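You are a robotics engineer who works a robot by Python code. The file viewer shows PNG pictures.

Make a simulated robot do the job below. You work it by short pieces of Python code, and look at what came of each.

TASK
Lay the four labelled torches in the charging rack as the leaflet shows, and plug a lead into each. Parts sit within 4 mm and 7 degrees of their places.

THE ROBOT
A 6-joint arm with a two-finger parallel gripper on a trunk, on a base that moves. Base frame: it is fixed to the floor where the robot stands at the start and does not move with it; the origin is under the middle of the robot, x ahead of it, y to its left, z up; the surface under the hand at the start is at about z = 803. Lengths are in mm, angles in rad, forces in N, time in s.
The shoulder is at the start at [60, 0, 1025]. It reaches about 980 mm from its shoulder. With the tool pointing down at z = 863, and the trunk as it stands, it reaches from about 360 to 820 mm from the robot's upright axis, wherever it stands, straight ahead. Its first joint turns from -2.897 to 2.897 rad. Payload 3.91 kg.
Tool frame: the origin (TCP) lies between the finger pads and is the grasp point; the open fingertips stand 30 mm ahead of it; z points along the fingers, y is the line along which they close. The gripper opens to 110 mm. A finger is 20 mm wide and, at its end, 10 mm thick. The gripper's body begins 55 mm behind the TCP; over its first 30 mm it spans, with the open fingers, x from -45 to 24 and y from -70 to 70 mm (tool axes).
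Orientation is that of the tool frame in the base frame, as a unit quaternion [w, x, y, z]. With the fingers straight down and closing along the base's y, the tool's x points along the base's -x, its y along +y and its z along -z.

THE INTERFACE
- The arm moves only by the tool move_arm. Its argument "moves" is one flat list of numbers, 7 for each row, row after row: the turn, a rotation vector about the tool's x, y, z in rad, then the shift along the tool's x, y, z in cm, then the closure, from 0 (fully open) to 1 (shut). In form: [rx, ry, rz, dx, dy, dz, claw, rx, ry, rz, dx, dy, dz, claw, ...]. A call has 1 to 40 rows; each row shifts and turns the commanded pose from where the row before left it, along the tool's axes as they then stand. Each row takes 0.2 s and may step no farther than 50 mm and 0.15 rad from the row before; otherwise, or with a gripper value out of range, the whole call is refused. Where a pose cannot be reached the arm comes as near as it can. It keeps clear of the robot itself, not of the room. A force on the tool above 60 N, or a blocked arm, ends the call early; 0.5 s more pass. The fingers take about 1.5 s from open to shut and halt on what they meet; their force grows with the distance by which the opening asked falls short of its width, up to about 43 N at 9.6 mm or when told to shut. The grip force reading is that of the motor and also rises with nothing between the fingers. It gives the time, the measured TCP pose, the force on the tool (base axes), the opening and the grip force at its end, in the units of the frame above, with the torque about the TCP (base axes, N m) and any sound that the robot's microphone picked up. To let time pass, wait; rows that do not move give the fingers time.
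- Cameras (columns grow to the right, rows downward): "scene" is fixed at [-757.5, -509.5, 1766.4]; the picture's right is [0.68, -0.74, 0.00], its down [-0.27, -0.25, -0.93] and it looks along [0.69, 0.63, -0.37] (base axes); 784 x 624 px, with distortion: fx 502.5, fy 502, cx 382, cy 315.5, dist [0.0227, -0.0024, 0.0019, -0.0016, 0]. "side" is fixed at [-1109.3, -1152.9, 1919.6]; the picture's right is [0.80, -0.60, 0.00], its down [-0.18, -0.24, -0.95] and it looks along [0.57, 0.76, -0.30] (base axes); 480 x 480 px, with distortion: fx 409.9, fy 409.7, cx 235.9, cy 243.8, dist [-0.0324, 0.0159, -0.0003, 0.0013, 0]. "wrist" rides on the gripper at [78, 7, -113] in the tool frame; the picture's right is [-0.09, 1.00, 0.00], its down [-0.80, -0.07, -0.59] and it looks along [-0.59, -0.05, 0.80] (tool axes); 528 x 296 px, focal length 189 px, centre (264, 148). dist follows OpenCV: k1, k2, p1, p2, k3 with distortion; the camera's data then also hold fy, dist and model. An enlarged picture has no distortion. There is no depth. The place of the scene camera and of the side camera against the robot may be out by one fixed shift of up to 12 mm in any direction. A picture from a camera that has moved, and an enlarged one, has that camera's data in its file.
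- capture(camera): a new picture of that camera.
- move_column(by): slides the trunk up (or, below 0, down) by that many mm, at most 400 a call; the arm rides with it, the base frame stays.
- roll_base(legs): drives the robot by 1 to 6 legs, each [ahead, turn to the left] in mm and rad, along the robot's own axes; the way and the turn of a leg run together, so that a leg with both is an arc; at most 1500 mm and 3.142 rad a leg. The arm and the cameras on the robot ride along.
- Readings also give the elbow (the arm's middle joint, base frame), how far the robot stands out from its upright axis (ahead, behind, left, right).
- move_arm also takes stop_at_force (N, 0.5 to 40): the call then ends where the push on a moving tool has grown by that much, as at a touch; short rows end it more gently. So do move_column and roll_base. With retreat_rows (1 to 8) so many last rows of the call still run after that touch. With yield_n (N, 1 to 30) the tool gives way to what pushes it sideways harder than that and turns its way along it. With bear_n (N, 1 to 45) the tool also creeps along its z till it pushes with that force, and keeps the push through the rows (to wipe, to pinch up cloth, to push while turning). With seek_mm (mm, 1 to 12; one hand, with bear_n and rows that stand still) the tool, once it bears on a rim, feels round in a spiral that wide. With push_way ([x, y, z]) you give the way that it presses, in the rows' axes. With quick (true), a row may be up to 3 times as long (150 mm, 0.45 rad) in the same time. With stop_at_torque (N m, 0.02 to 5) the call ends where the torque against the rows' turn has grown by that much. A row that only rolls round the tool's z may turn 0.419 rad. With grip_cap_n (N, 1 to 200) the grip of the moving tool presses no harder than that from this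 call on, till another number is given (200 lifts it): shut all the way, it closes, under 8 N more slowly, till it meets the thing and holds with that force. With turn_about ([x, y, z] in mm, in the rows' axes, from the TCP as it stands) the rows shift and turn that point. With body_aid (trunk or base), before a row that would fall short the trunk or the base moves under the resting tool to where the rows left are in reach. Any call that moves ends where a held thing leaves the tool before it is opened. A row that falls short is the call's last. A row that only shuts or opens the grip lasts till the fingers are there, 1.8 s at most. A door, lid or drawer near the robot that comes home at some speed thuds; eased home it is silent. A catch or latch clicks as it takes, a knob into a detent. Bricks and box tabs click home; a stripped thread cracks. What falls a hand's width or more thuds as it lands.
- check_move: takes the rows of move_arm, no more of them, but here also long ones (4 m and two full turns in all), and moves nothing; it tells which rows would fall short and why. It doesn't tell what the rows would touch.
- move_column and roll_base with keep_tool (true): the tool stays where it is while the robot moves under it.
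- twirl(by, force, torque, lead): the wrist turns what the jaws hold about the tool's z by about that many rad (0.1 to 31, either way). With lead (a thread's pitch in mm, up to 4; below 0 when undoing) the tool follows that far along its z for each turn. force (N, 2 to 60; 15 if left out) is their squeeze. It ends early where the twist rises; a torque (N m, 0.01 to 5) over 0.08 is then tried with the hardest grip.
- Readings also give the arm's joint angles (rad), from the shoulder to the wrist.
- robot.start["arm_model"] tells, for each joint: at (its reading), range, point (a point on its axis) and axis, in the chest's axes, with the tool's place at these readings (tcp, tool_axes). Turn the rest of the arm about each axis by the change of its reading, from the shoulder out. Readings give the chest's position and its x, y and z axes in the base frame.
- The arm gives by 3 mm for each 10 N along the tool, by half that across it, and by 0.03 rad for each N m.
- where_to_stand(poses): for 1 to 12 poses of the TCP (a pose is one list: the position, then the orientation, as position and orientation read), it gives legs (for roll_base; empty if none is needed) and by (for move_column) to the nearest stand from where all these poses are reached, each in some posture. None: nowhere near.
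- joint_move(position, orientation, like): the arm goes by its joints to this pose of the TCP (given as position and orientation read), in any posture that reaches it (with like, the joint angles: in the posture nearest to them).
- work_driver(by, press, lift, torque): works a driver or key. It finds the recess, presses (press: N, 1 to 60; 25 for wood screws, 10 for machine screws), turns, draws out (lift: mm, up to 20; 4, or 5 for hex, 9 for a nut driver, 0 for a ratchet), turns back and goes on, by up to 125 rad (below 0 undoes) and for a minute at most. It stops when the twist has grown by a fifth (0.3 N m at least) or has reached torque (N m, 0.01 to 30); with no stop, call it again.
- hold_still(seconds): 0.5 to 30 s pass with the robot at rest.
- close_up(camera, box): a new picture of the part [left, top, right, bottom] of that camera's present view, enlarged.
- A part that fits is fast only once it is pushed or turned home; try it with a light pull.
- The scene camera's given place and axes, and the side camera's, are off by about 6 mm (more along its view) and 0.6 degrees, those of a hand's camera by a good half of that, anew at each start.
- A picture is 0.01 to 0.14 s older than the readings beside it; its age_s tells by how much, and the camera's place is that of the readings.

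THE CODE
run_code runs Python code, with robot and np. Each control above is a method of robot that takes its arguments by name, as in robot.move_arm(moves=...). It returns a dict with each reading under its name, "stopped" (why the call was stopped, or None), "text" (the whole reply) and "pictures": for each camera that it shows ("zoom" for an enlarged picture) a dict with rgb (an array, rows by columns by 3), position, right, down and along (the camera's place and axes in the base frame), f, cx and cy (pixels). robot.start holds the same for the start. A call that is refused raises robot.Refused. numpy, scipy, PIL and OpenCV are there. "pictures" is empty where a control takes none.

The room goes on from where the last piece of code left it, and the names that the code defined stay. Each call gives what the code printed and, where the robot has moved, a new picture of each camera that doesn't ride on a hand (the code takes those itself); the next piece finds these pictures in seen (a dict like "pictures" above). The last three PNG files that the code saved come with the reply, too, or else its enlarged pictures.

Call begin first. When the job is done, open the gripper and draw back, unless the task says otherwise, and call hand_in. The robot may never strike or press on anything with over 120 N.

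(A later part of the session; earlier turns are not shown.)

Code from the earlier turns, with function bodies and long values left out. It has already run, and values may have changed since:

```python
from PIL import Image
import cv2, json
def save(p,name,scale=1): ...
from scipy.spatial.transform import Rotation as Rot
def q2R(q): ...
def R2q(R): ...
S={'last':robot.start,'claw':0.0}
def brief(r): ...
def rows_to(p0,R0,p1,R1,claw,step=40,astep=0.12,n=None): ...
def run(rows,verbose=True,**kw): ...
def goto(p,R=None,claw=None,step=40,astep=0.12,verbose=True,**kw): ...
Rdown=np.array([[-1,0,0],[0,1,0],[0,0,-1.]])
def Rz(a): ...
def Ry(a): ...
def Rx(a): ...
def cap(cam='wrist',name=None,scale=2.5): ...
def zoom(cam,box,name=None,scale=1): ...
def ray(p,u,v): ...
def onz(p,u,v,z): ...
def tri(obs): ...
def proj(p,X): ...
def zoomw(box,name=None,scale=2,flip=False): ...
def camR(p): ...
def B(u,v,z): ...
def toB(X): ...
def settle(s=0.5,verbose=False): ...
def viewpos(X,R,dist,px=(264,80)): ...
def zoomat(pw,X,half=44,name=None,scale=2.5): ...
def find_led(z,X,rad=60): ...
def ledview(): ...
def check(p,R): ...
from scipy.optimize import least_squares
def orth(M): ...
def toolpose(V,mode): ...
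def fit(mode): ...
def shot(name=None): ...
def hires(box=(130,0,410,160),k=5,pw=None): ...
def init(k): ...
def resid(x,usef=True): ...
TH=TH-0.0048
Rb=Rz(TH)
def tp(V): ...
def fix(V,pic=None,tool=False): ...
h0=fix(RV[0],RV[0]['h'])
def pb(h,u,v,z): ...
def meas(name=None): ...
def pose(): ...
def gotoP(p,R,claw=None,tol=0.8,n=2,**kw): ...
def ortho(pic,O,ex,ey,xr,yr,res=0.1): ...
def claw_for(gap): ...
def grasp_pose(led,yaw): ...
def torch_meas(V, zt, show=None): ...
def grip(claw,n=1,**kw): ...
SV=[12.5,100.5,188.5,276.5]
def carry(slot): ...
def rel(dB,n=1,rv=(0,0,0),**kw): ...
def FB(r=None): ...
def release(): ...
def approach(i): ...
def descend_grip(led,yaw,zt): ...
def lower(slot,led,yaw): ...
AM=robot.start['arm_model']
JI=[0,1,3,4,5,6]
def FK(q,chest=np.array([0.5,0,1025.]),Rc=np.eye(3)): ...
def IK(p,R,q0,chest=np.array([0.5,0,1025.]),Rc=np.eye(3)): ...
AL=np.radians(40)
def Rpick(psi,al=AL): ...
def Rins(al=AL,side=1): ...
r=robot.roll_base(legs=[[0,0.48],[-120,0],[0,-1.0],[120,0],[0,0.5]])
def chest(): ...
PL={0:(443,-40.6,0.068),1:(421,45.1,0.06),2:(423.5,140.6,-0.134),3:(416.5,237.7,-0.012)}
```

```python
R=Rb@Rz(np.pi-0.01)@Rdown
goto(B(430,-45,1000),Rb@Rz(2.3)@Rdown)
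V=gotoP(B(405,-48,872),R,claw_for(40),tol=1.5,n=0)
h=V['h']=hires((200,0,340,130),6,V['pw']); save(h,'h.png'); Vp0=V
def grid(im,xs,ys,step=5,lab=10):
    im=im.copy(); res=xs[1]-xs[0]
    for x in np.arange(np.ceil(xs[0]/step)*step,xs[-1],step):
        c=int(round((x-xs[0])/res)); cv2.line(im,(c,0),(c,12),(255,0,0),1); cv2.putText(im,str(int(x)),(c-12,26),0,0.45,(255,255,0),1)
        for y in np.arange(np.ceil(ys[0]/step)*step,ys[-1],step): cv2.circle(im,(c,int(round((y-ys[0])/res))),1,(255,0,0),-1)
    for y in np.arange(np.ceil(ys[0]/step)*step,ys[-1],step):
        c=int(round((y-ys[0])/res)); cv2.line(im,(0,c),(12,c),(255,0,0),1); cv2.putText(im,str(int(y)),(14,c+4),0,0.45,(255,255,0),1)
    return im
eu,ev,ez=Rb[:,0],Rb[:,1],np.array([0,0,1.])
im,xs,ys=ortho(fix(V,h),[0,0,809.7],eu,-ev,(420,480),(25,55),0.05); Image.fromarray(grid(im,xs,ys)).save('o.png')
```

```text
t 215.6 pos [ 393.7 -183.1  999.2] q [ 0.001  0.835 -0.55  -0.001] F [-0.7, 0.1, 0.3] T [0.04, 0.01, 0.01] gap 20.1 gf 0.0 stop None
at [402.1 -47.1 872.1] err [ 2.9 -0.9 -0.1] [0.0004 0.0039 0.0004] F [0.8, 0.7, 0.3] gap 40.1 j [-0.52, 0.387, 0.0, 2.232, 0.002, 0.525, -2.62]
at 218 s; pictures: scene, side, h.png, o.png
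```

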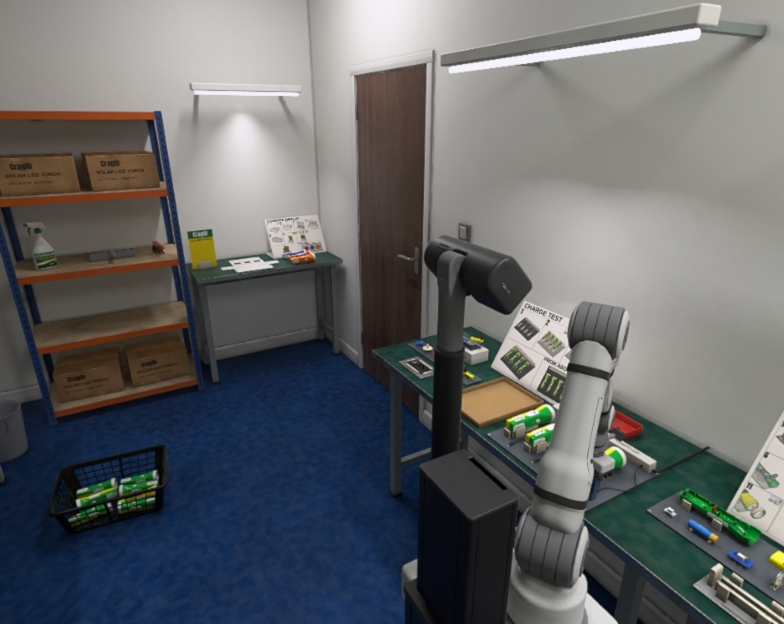

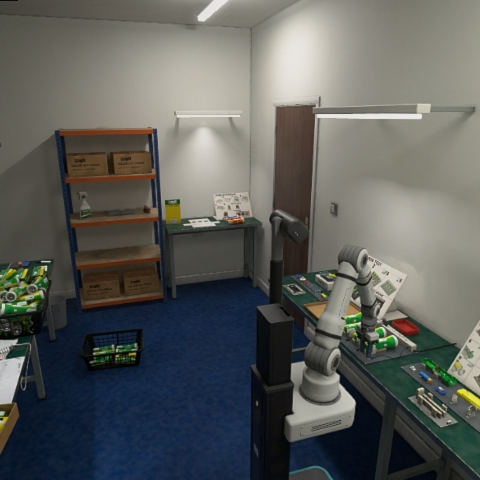

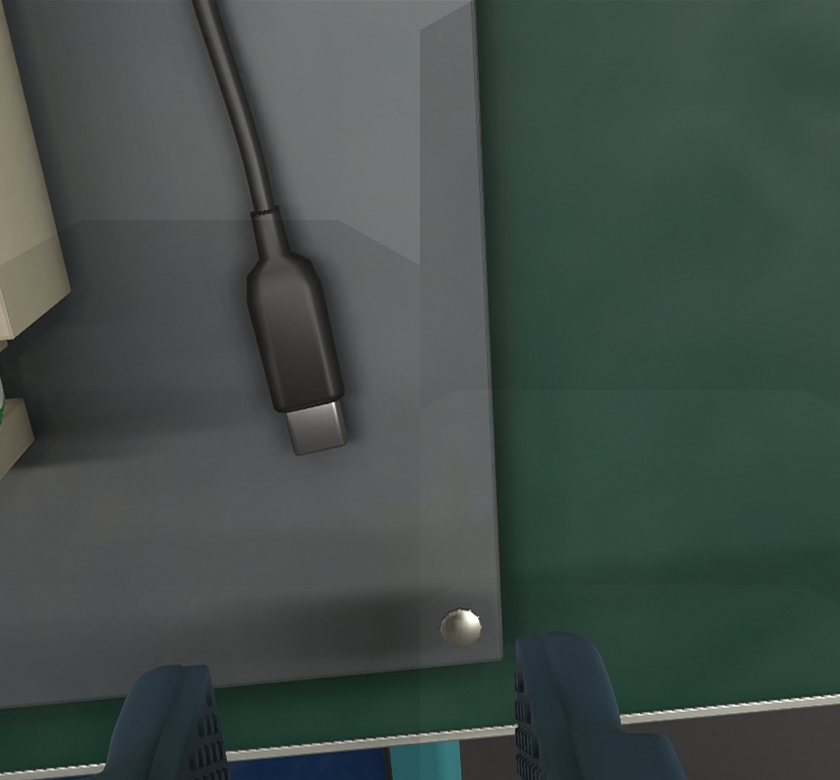

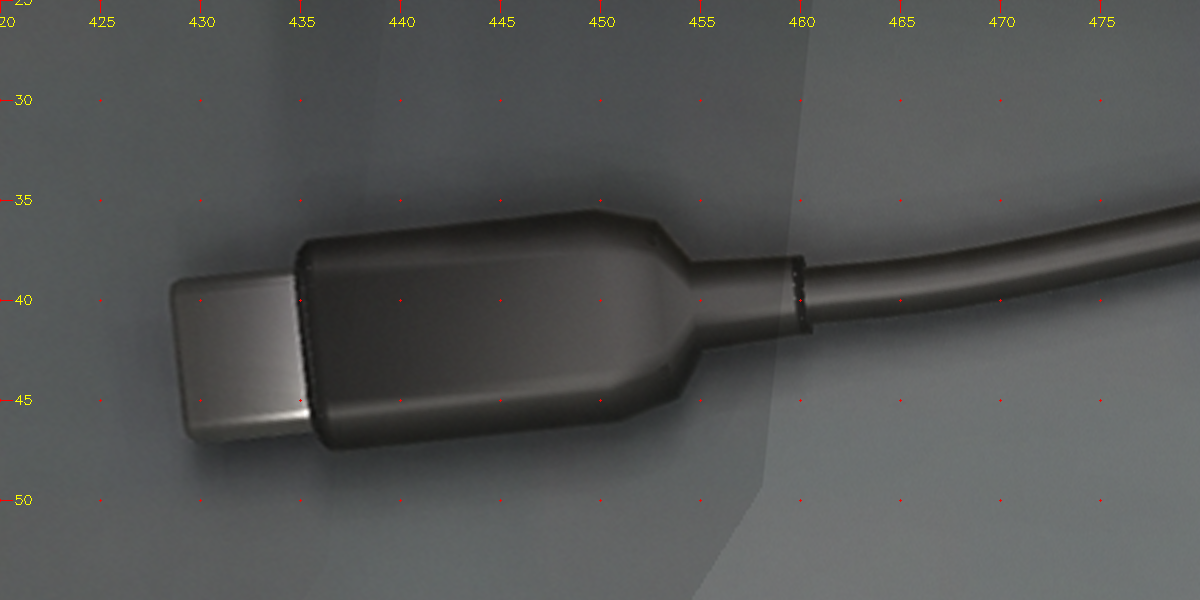

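```python
h=hires((170,90,360,185),5,V['pw']); save(h,'h.png')
im,xs,ys=ortho(fix(V,h,tool=True),[10.3,0,0],[0,1,0],[0,0,-1],(-50,50),(-35,50),0.1); Image.fromarray(grid(im,xs,ys)).save('o.png')
```

```text
at 218 s; pictures: h.png, o.png
```

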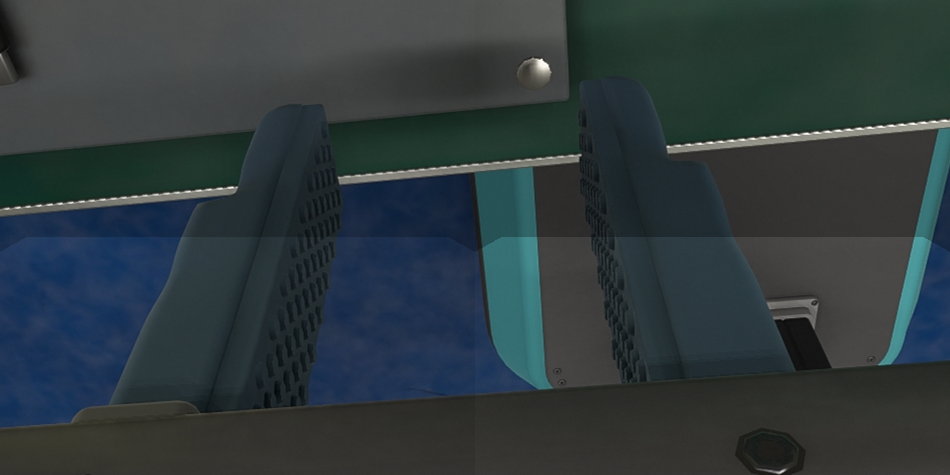

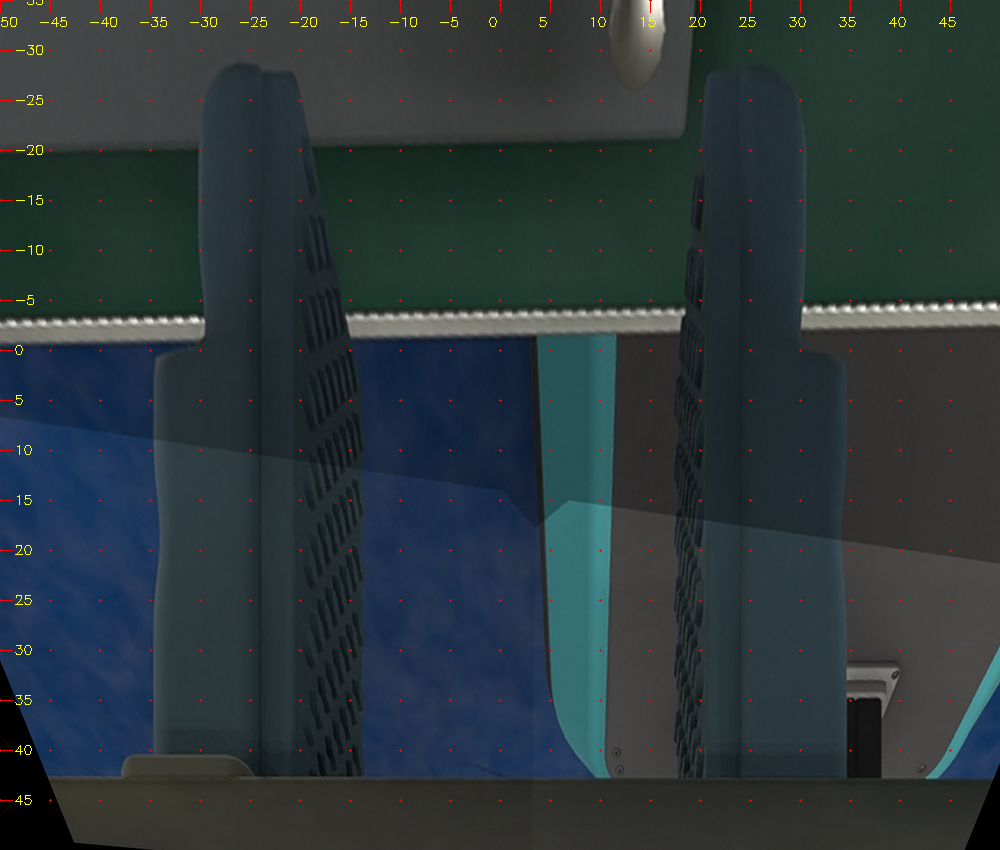

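```python
def boxpts(x,y,z,st=2.0):
    g=[np.linspace(a,b,max(2,int(abs(b-a)/st)+1)) for a,b in (x,y,z)]
    P=np.stack(np.meshgrid(*g,indexing='ij'),-1)
    m=np.zeros(P.shape[:3],bool); m[[0,-1]]=1; m[:,[0,-1]]=1; m[:,:,[0,-1]]=1
    return P[m]
FIX={'rail':boxpts((-24,24),(-70,70),(-106,-55.5),3),'box':boxpts((-46,-24),(-30,30),(-96,-60),3),'cam':boxpts((-12,12),(-14,14),(-12,12),3)@Ry(np.radians(-41)).T+[85.5,8,-128],'wrist':boxpts((-36,36),(-36,36),(-200,-106),6)}
def gpts(gap):
    d=dict(FIX); h=gap/2
    d['finger']=np.concatenate([boxpts((-10,10),(s*h,s*(h+10)),(0,30),1.5) for s in(1,-1)]+[boxpts((-10.5,10.5),(s*h,s*(h+14.5)),(-44,0),1.5) for s in(1,-1)]+[boxpts((-14,14),(s*h,s*(h+17.5)),(-55,-44)) for s in(1,-1)])
    return d
def sbox(P,lo,hi):
    c=(np.array(lo)+hi)/2;h=(np.array(hi)-lo)/2;q=np.abs(P-c)-h
    return np.linalg.norm(np.maximum(q,0),axis=1)+np.minimum(q.max(1),0)
def obst(P):
    o={}
    for k,v in enumerate(SV):
        o[f'torch{k}']=np.minimum.reduce([sbox(P,(441,v-16.5,818.6),(570,v+16.5,860)),sbox(P,(466,v,822),(554,v+18,857)),sbox(P,(444,v-17.5,825),(486,v,853)),sbox(P,(513,v-10,850),(561,v+10,861))])
        o[f'switch{k}']=sbox(P,(538,v-21,834),(554,v,845))
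        rr=np.interp(P[:,0],[560,600,615],[20,28,29.5]); o[f'head{k}']=np.maximum(np.hypot(P[:,1]-v,P[:,2]-839)-rr,np.maximum(560-P[:,0],P[:,0]-615))
        o[f'guide{k}']=sbox(P,(453.4,v-22.9,800),(491.3,v+22.9,838.4)); o[f'stop{k}']=sbox(P,(434.4,v-12,800),(440,v+12,832.5))
    o['bar']=sbox(P,(661,-55,800),(700,300,837)); o['tray']=sbox(P,(385,353,800),(690,562,828))
    return o
def clear(p,R,gap,n=3):
    res=[]
    for g,P in gpts(gap).items():
        W=(P@R.T+p)@Rb
        for k,d in obst(W).items(): res.append((round(float(d.min()),1),g,k))
    return sorted(res)[:n]
def pickpose(tip,psi,al=AL,s1=13.3,zc=807.0):
    R=Rpick(psi,al); c1=B(tip[0]+(6.7+s1)*np.cos(psi),tip[1]+(6.7+s1)*np.sin(psi),zc)
    return c1-R@np.array([10,0,30]),R
for nm,tip,psi in [('p0',(428.8,-42.3),0.1),('p1',(407.2,44.3),0.06),('p2',(409.6,142.5),-0.134),('p3',(402.5,237.9),-0.012),('p1c',(404,56.5),0),('p2c',(404,144.5),0),('p3c',(402.5,232.5),0)]:
    for gap in (18,10.6):
        print(nm,gap,clear(*pickpose(tip,psi),gap))
R=Rins(); t=np.array([-np.cos(AL),0,np.sin(AL)]); print(R@t)
print('ins',clear(B(548,SV[0],861.5)-R@np.array([-10,0,30])+B(0,9,0),R,16,5))
```

```text
p0 18 [(3.5, 'rail', 'torch0'), (3.8, 'finger', 'guide0'), (5.0, 'finger', 'torch0')]
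p0 10.6 [(3.5, 'rail', 'torch0'), (7.5, 'finger', 'guide0'), (8.6, 'finger', 'torch0')]
p1 18 [(-5.9, 'finger', 'torch0'), (-0.6, 'finger', 'guide0'), (2.4, 'finger', 'stop0')]
p1 10.6 [(-2.4, 'finger', 'torch0'), (-0.6, 'finger', 'guide0'), (3.5, 'rail', 'torch0')]
p2 18 [(-5.8, 'finger', 'torch1'), (-0.4, 'finger', 'guide1'), (2.6, 'finger', 'stop1')]
p2 10.6 [(-2.4, 'finger', 'torch1'), (-0.3, 'finger', 'guide1'), (2.8, 'cam', 'head1')]
p3 18 [(-1.9, 'finger', 'torch3'), (2.8, 'finger', 'guide3'), (3.5, 'finger', 'stop3')]
p3 10.6 [(1.1, 'finger', 'torch3'), (2.8, 'finger', 'guide3'), (3.5, 'rail', 'torch2')]
p1c 18 [(1.5, 'finger', 'torch0'), (1.5, 'finger', 'torch1'), (2.0, 'finger', 'guide0')]
p1c 10.6 [(2.4, 'finger', 'guide0'), (2.4, 'finger', 'guide1'), (3.5, 'rail', 'torch0')]
p2c 18 [(1.5, 'finger', 'torch1'), (1.5, 'finger', 'torch2'), (2.0, 'finger', 'guide1')]
p2c 10.6 [(2.4, 'finger', 'guide1'), (2.4, 'finger', 'guide2'), (3.5, 'rail', 'torch1')]
p3c 18 [(1.5, 'finger', 'torch2'), (1.5, 'finger', 'torch3'), (3.0, 'finger', 'guide2')]
p3c 10.6 [(3.3, 'finger', 'guide2'), (3.3, 'finger', 'guide3'), (3.5, 'rail', 'torch2')]
[ 0.  0. -1.]
ins [(0.5, 'finger', 'torch0'), (3.0, 'finger', 'head0'), (18.8, 'finger', 'switch0'), (30.8, 'box', 'head1'), (30.9, 'box', 'torch1')]
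at 218 s; pictures: none, as the robot has not moved
```

```python
tip0=(428.8,-42.5); psi0=0.095
g,R=pickpose(tip0,psi0)
goto(B(430,-45,920),Rb@Rz(np.pi-0.01)@Rdown,claw_for(19),verbose=False)
print(check(g+[0,0,80],R)['text'])
goto(g+[0,0,80],R)
print(check(g,R)['text'])
V=gotoP(g+[0,0,15],R,step=15)
h=V['h']=hires((220,85,310,165),6,V['pw']); 
def plug_outline(tip,psi,z=809.7):
    P=np.array([[0,4.1],[6.7,4.1],[6.7,5.3],[21.5,5.3],[24.5,4.5],[26.2,2.1],[31.5,1.9]]); P=np.r_[P,P[::-1]*[1,-1]]
    return np.array([B(tip[0]+a*np.cos(psi)-b*np.sin(psi),tip[1]+a*np.sin(psi)+b*np.cos(psi),z) for a,b in P])
def overlay(pic,polys,name,k=2):
    im=np.array(Image.fromarray(pic['rgb'].astype(np.uint8)).resize((pic['rgb'].shape[1]*k,pic['rgb'].shape[0]*k),Image.LANCZOS))
    for P in polys: cv2.polylines(im,[np.round(proj(pic,P)*k).astype(np.int32)],True,(255,0,0),1,cv2.LINE_AA)
    Image.fromarray(im).save(name)
overlay(fix(V,h),[plug_outline(tip0,0.104)],'h.png')
z=zoom('side',[345,305,425,385],'z1.png',1.7)
```

```text
every row is in reach
t 220.5 pos [ 424.9 -182.4  917. ] q [-0.042  0.934 -0.107 -0.337] F [-0.4, 0.2, 0.4] T [-0.01, -0.03, 0.0] gap 18.9 gf 0.1 stop None
every row is in reach
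at [461.  -39.7 851.4] err [-0.7  0.2 -0. ] [-0.0005  0.0001 -0.0015] F [0.6, 1.2, -1.1] gap 18.9 j [-0.389, 0.817, 0.0, 1.632, 0.187, 1.372, -2.955]
at 223 s; pictures: scene, side, h.png, z1.png
```

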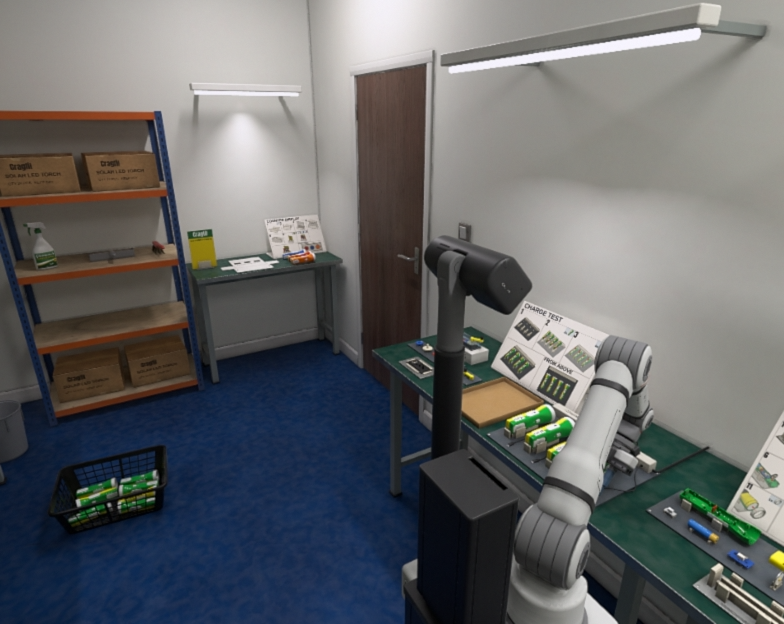

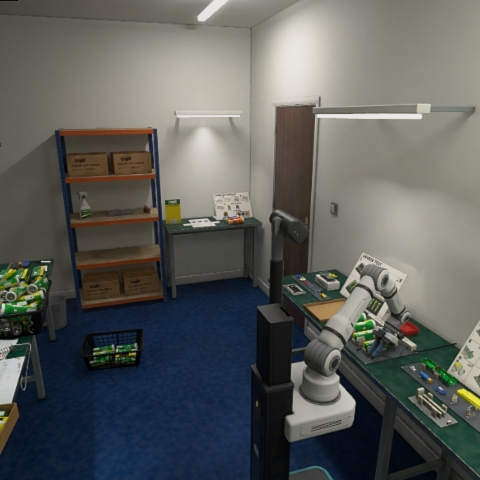

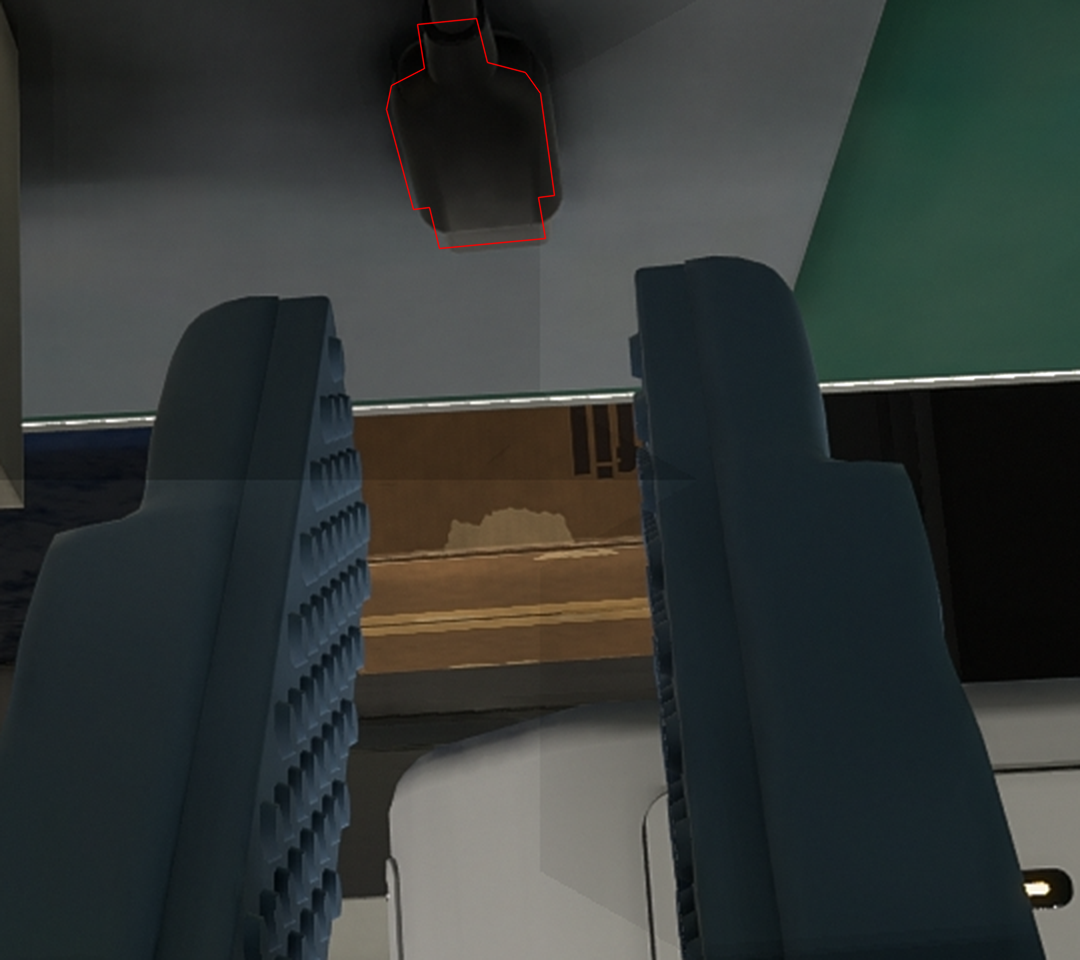

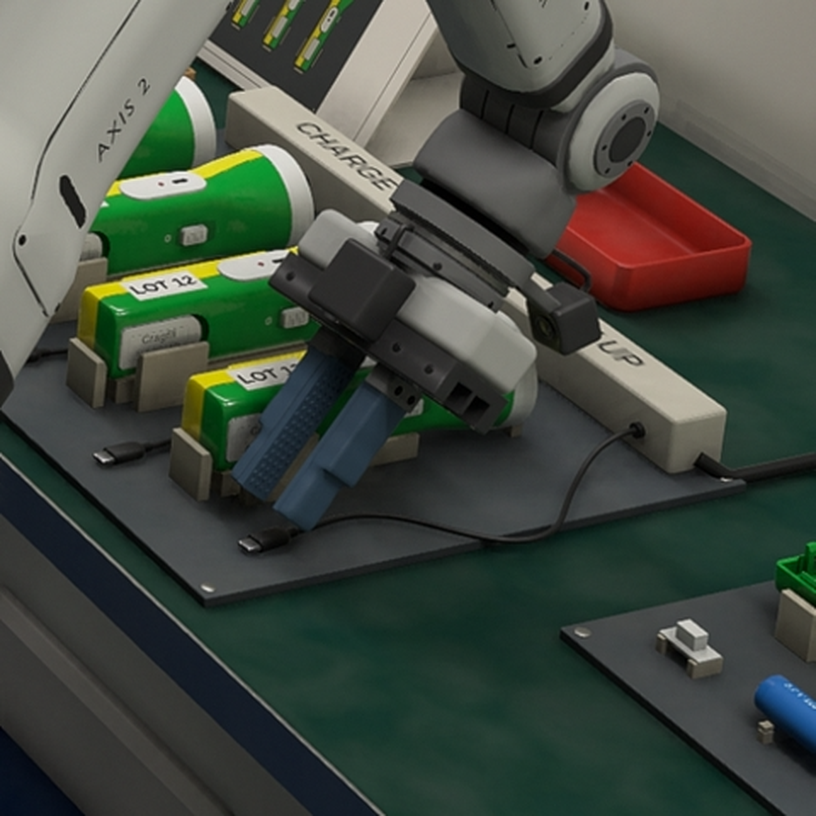

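```python
def c1pos():
    p,R=pose(); return np.round(toB(p+R@np.array([10,0,30])),1)
r=goto(g+B(0,-0.3,-2.5),R,step=1.5,stop_at_force=2.5)
V=meas(); print(c1pos(),FB(),S['last']['ft_torque'])
h=V['h']=hires((220,85,310,165),6,V['pw']); overlay(fix(V,h),[plug_outline(tip0,0.104)],'h.png')
z=zoom('side',[350,335,400,385],'z1.png',1.7)
```

```text
t 226.4 pos [ 423.2 -183.5  835.5] q [-0.04   0.933 -0.109 -0.34 ] F [-0.5, 0.7, 1.2] T [0.04, -0.01, -0.01] gap 18.9 gf 0.0 stop stopped in row 12: the force on the tool changed by as much as was asked; the commanded pose now lies on the row's line, as far along as the tool got
[447.8 -40.8 805.9] [-0.5 -0.1  1.2] [0.01, 0.04, 0.02]
at 227 s; pictures: scene, side, h.png, z1.png
```

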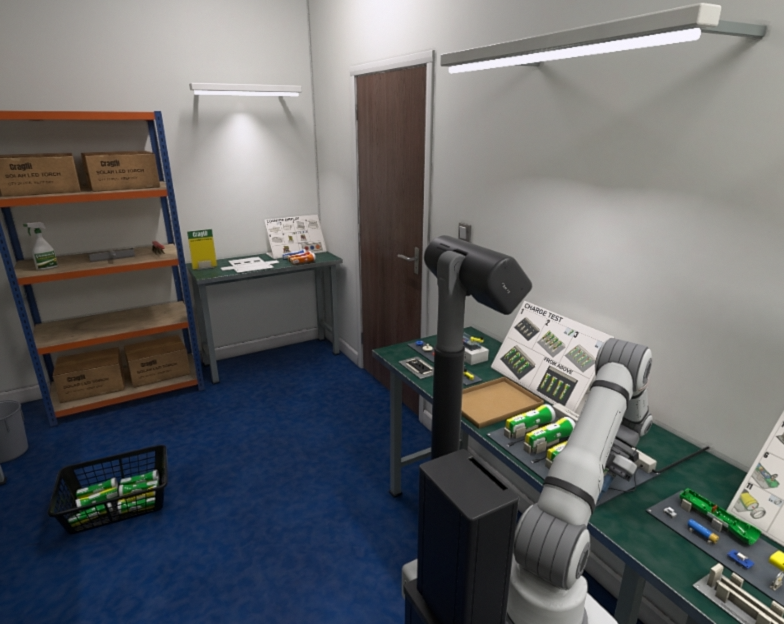

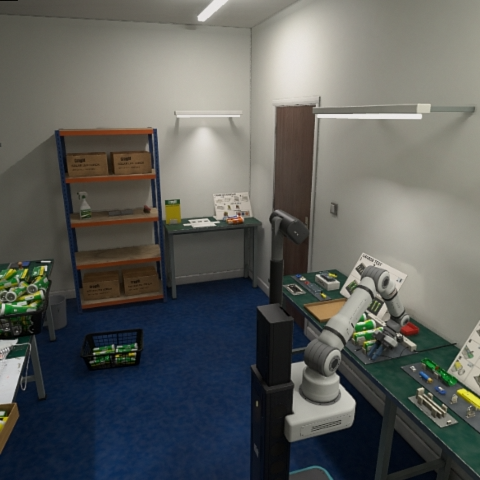

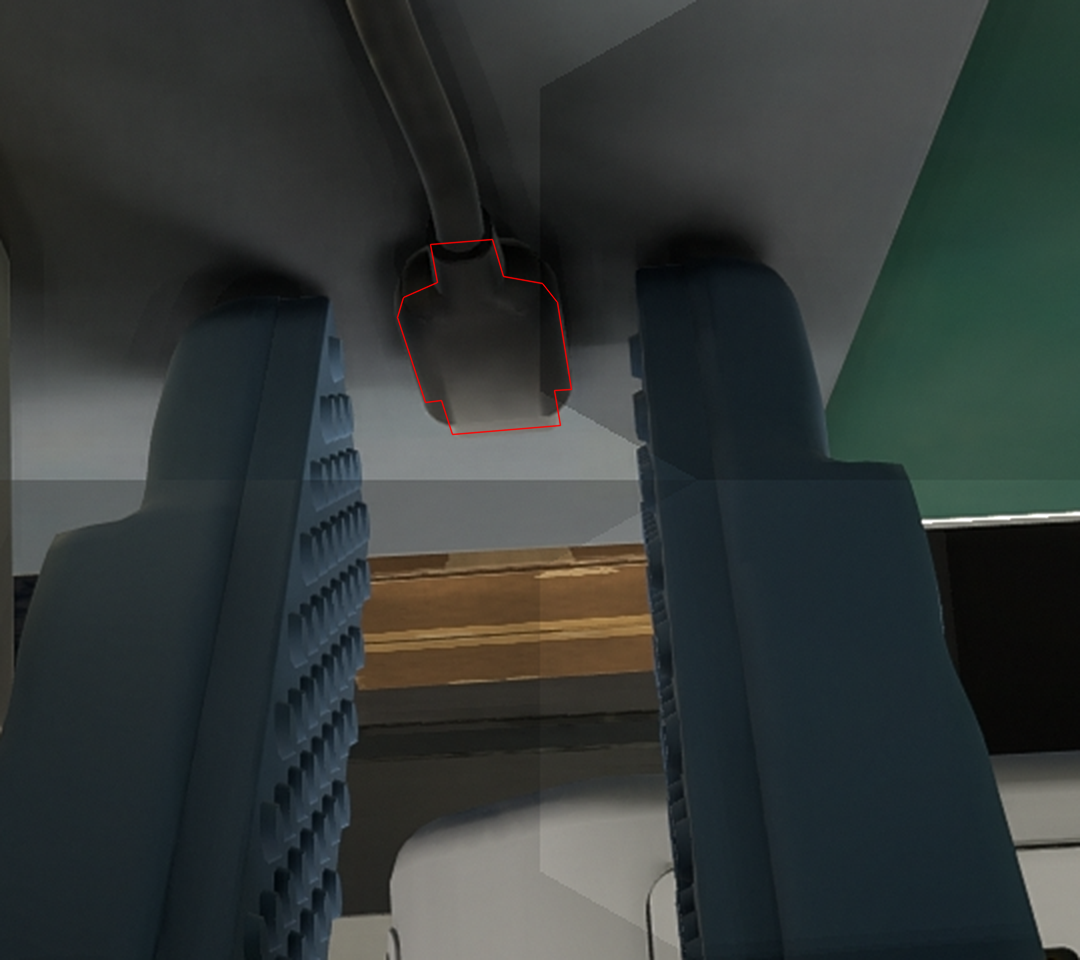

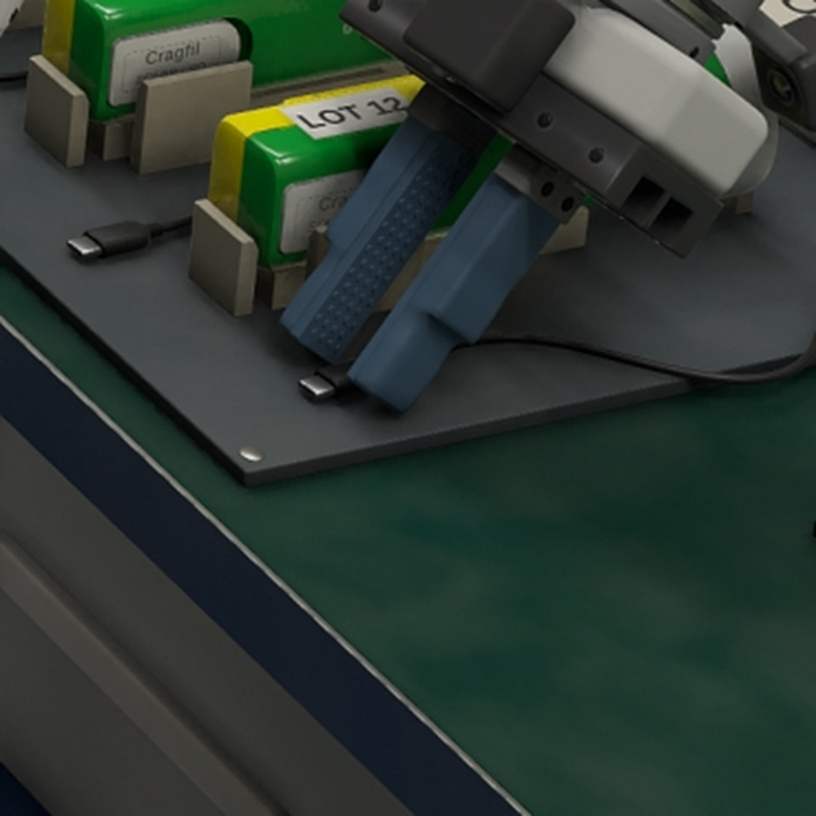

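```python
rel([1.2,0.1,0.3],verbose=False); V=meas(); print(c1pos(),FB())
r=grip(1.0,2,grip_cap_n=35); V=meas(); print(c1pos(),FB())
h=V['h']=hires((220,85,310,165),6,V['pw']); overlay(fix(V,h),[plug_outline(tip0,0.104)],'h.png'); Vg=V
rel([0,0,12],4); V=meas(); print(c1pos(),FB())
h=V['h']=hires((220,85,310,165),6,V['pw']); overlay(fix(Vg,h) if False else fix(V,h),[],'h2.png')
z=zoom('side',[350,335,400,385],'z1.png',1.7)
```

```text
[449.1 -40.5 807.2] [-0.3 -0.1 -0.1]
t 228.8 pos [ 425.5 -184.3  836.9] q [-0.038  0.934 -0.103 -0.34 ] F [0.0, -0.6, 0.0] T [-0.01, -0.01, 0.03] gap 9.5 gf 32.6 stop None
[449.8 -40.1 807.4] [0. 0. 0.]
t 230.5 pos [ 424.7 -182.8  847.1] q [-0.038  0.934 -0.103 -0.34 ] F [0.0, 0.1, 0.5] T [0.03, 0.01, -0.01] gap 9.5 gf 32.6 stop None
[449.  -39.7 817.4] [-0.4  0.1 -0.4]
at 231 s; pictures: scene, side, h.png, h2.png, z1.png
```

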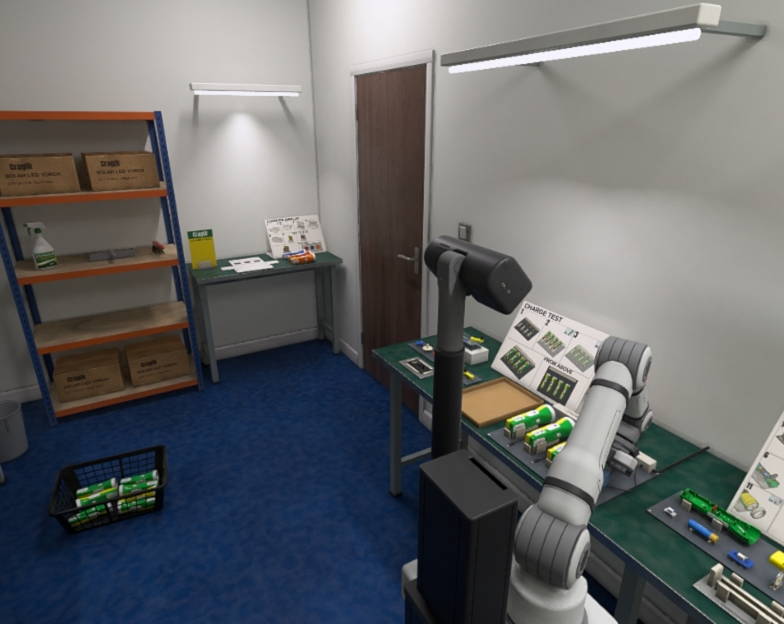

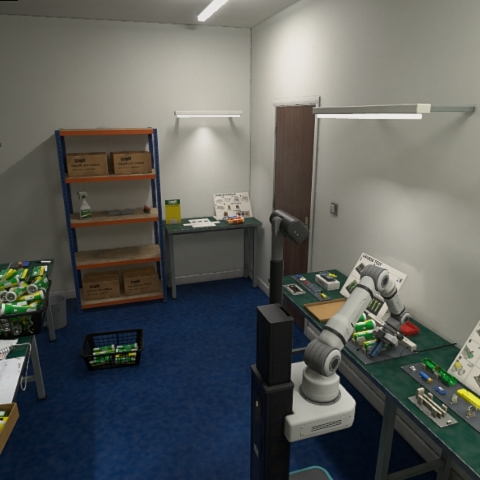

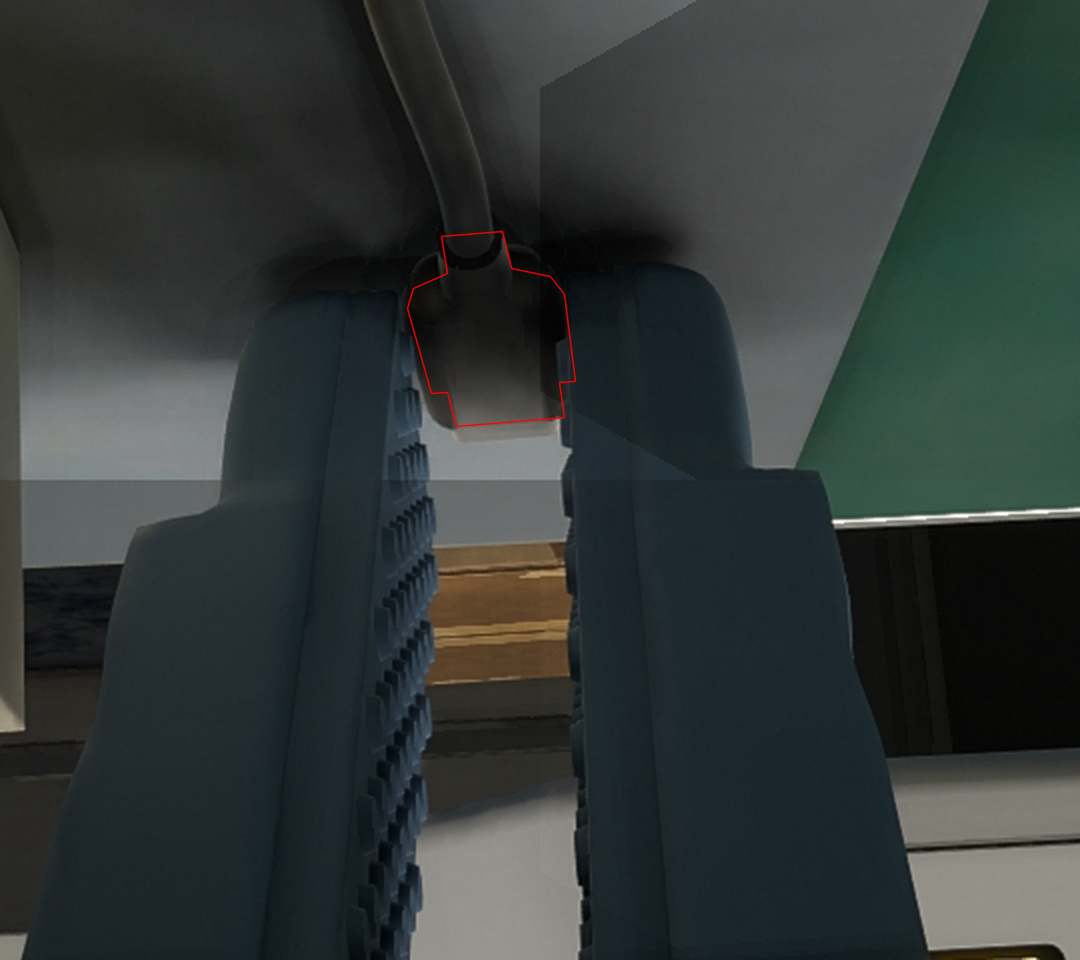

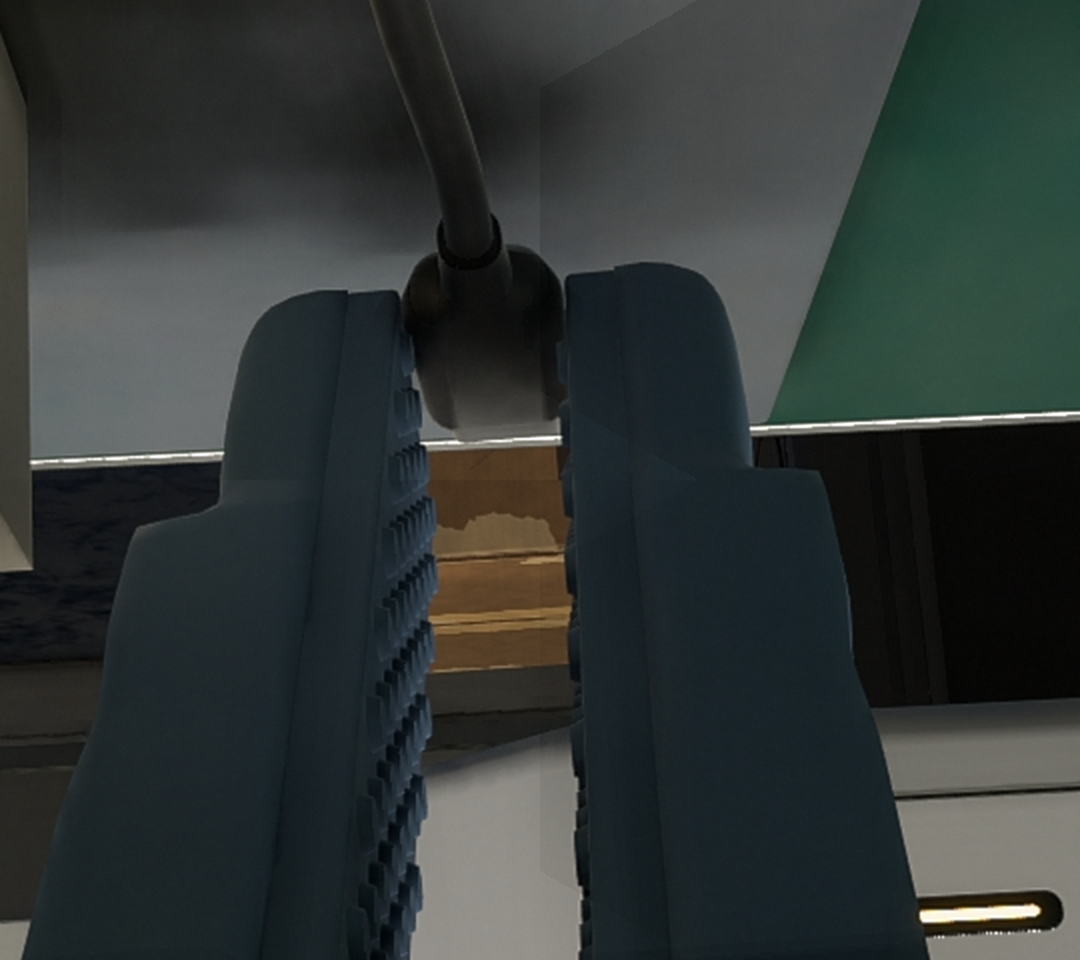

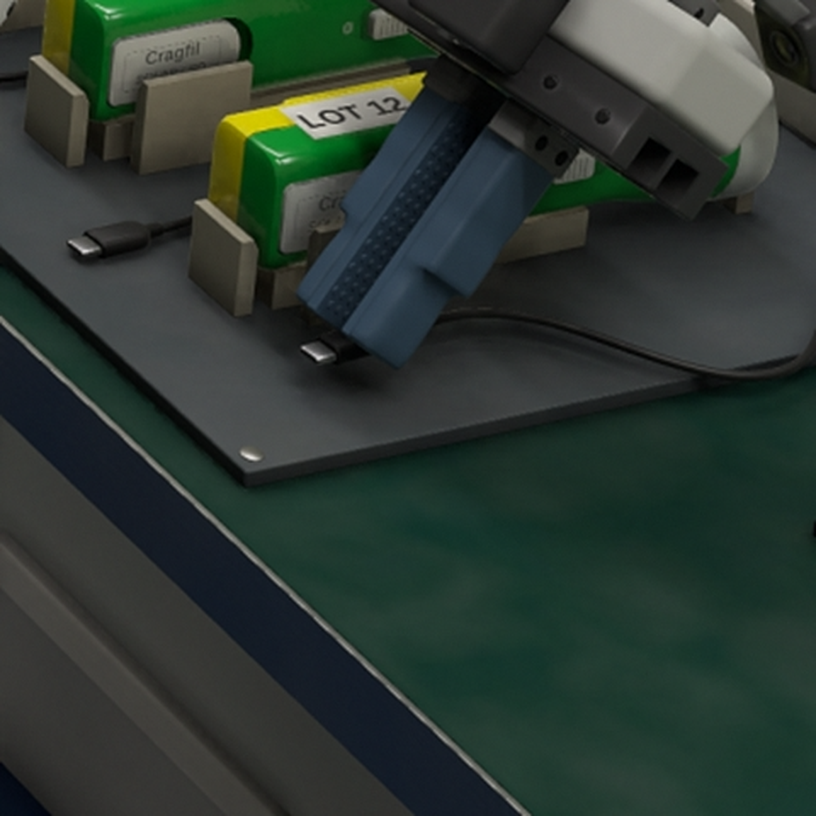

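```python
from scipy.spatial.transform import Slerp
tvec=np.array([-np.cos(AL),0,np.sin(AL)]); nvec=np.array([-np.sin(AL),0,-np.cos(AL)])
TIP=np.array([10,0,30])+20.2*tvec+2.9*nvec; print(TIP)
def path_about(pt,way,step=12,astep=0.08):
    # way: list of (point position, R); point pt is in tool frame. returns list of TCP poses
    p,R=pose(); x=p+R@pt; out=[]
    for x1,R1 in way:
        n=max(1,int(np.ceil(max(np.linalg.norm(x1-x)/step,Rot.from_matrix(R.T@R1).magnitude()/astep))))
        sl=Slerp([0,1],Rot.from_matrix([R,R1]))
        for i in range(1,n+1):
            Ri=sl(i/n).as_matrix(); out.append((x+(x1-x)*i/n-Ri@pt,Ri))
        x,R=x1,R1
    return out
def path_rows(P):
    p,R=pose(); rows=[]
    for p1,R1 in P: rows+=rows_to(p,R,p1,R1,S['claw'],n=1); p,R=p1,R1
    return rows
def run_path(P,gap=10.6,go=True,minc=2.0,**kw):
    cl=[clear(p,R,gap,1)[0] for p,R in P]; print('min clearance',min(cl),len(P))
    rows=path_rows(P); c=robot.check_move(moves=[float(x) for r_ in rows[:40] for x in r_]); print(c['text'][:300])
    if go and min(cl)[0]>=minc and 'every row' in c['text']:
        for i in range(0,len(rows),40): r=run(rows[i:i+40],**kw)
        return r
p,R=pose()
P=path_about(TIP,[(B(440,-40,850),R),(B(490,-35,890),Rpick(0.0))]); r=run_path(P)
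P=path_about(TIP,[(B(540,0,895),Rins())]); r=run_path(P)
V=meas(); print(FB())
h=V['h']=hires((200,40,330,175),6,V['pw']); save(h,'h.png')
z=zoom('side',[335,280,425,370],'z1.png',1.7)
```

```text
[-7.33818182  0.         40.76278083]
min clearance (12.1, 'finger', 'torch0') 9
every row is in reach
t 233.1 pos [ 484.6 -201.7  915.9] q [-0.055  0.927 -0.152 -0.34 ] F [-0.4, 0.5, -0.8] T [0.0, 0.0, -0.02] gap 9.5 gf 32.8 stop None
min clearance (32.0, 'finger', 'torch0') 27
every row is in reach
t 239.0 pos [ 520.4 -146.7  928.1] q [-0.345 -0.53   0.735 -0.246] F [-0.5, 0.1, -0.1] T [0.01, 0.03, 0.02] gap 9.5 gf 32.7 stop None
[ 0.4 -0.6  0.1]
at 239 s; pictures: scene, side, h.png, z1.png
```

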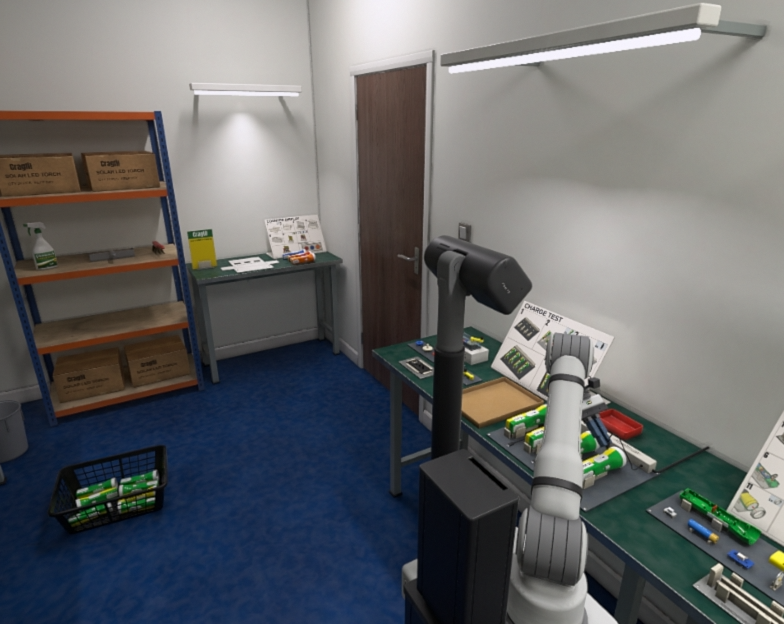

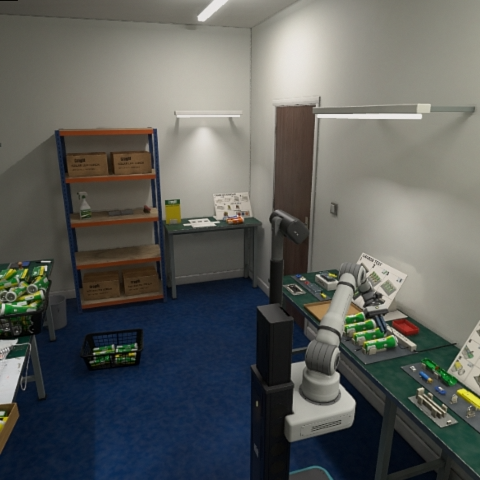

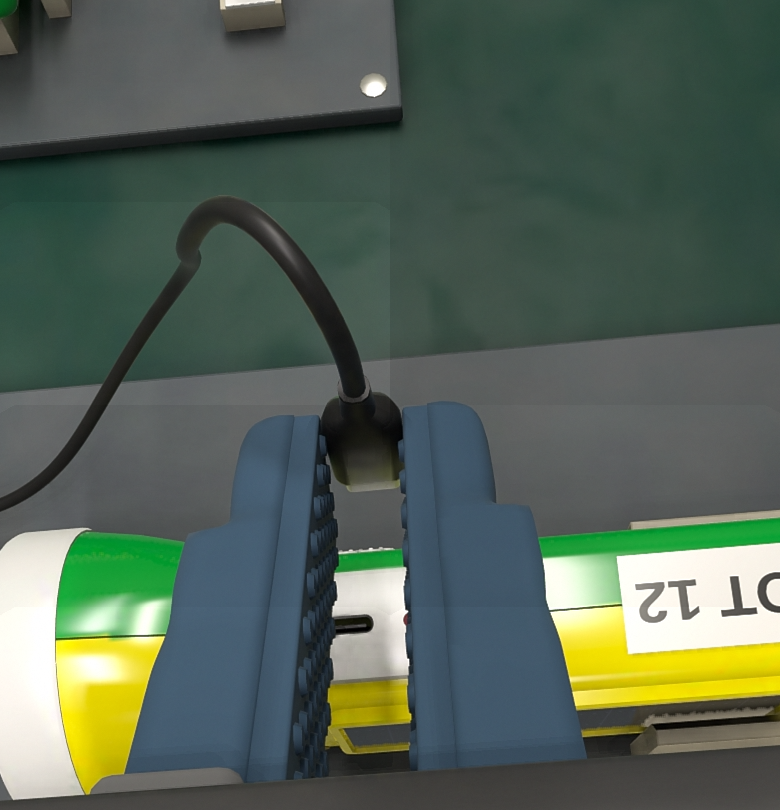

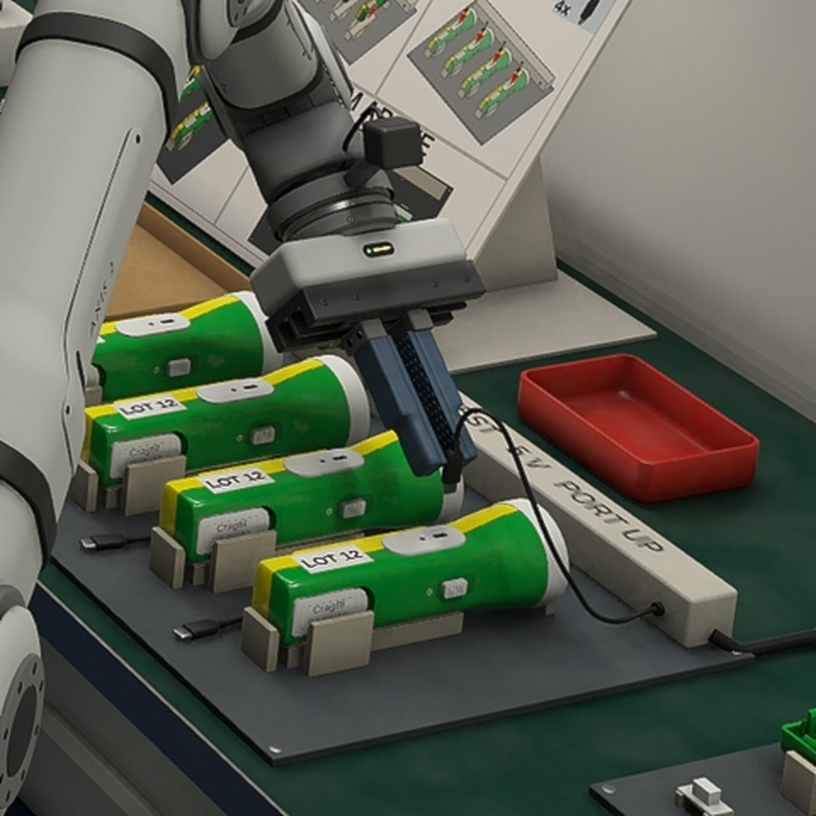

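```python
def tippos():
    p,R=pose(); return np.round(toB(p+R@TIP),2)
R=Rins()
V=gotoP(B(548,12.6,870)-R@TIP,R,step=10,tol=0.8,n=1); print(tippos())
def look(V,name='h.png'):
    h=V['h']=hires((215,92,355,160),6,V['pw'])
    zc=zoomw([240,105,284,145],name,2.5)
    return h,zc
h,zc=look(V)
im,xs,ys=ortho(fix(V,h),[0,0,860.7],-eu,ev,(-575,-455),(-15,35),0.1); Image.fromarray(grid(im,xs,ys)).save('o.png')
z=zoom('side',[365,315,405,355],'z1.png',1.7)
```

```text
at [548.3  38.8 901.4] err [-0.3  0.3  0.4] [ 0.002  -0.0024  0.0038] F [-0.9, -0.4, 0.0] gap 9.5 j [-0.731, 0.948, 0.0, 1.271, -0.609, 1.592, -0.644]
[548.21  12.2  869.68]
at 242 s; pictures: scene, side, h.png, o.png, z1.png
```

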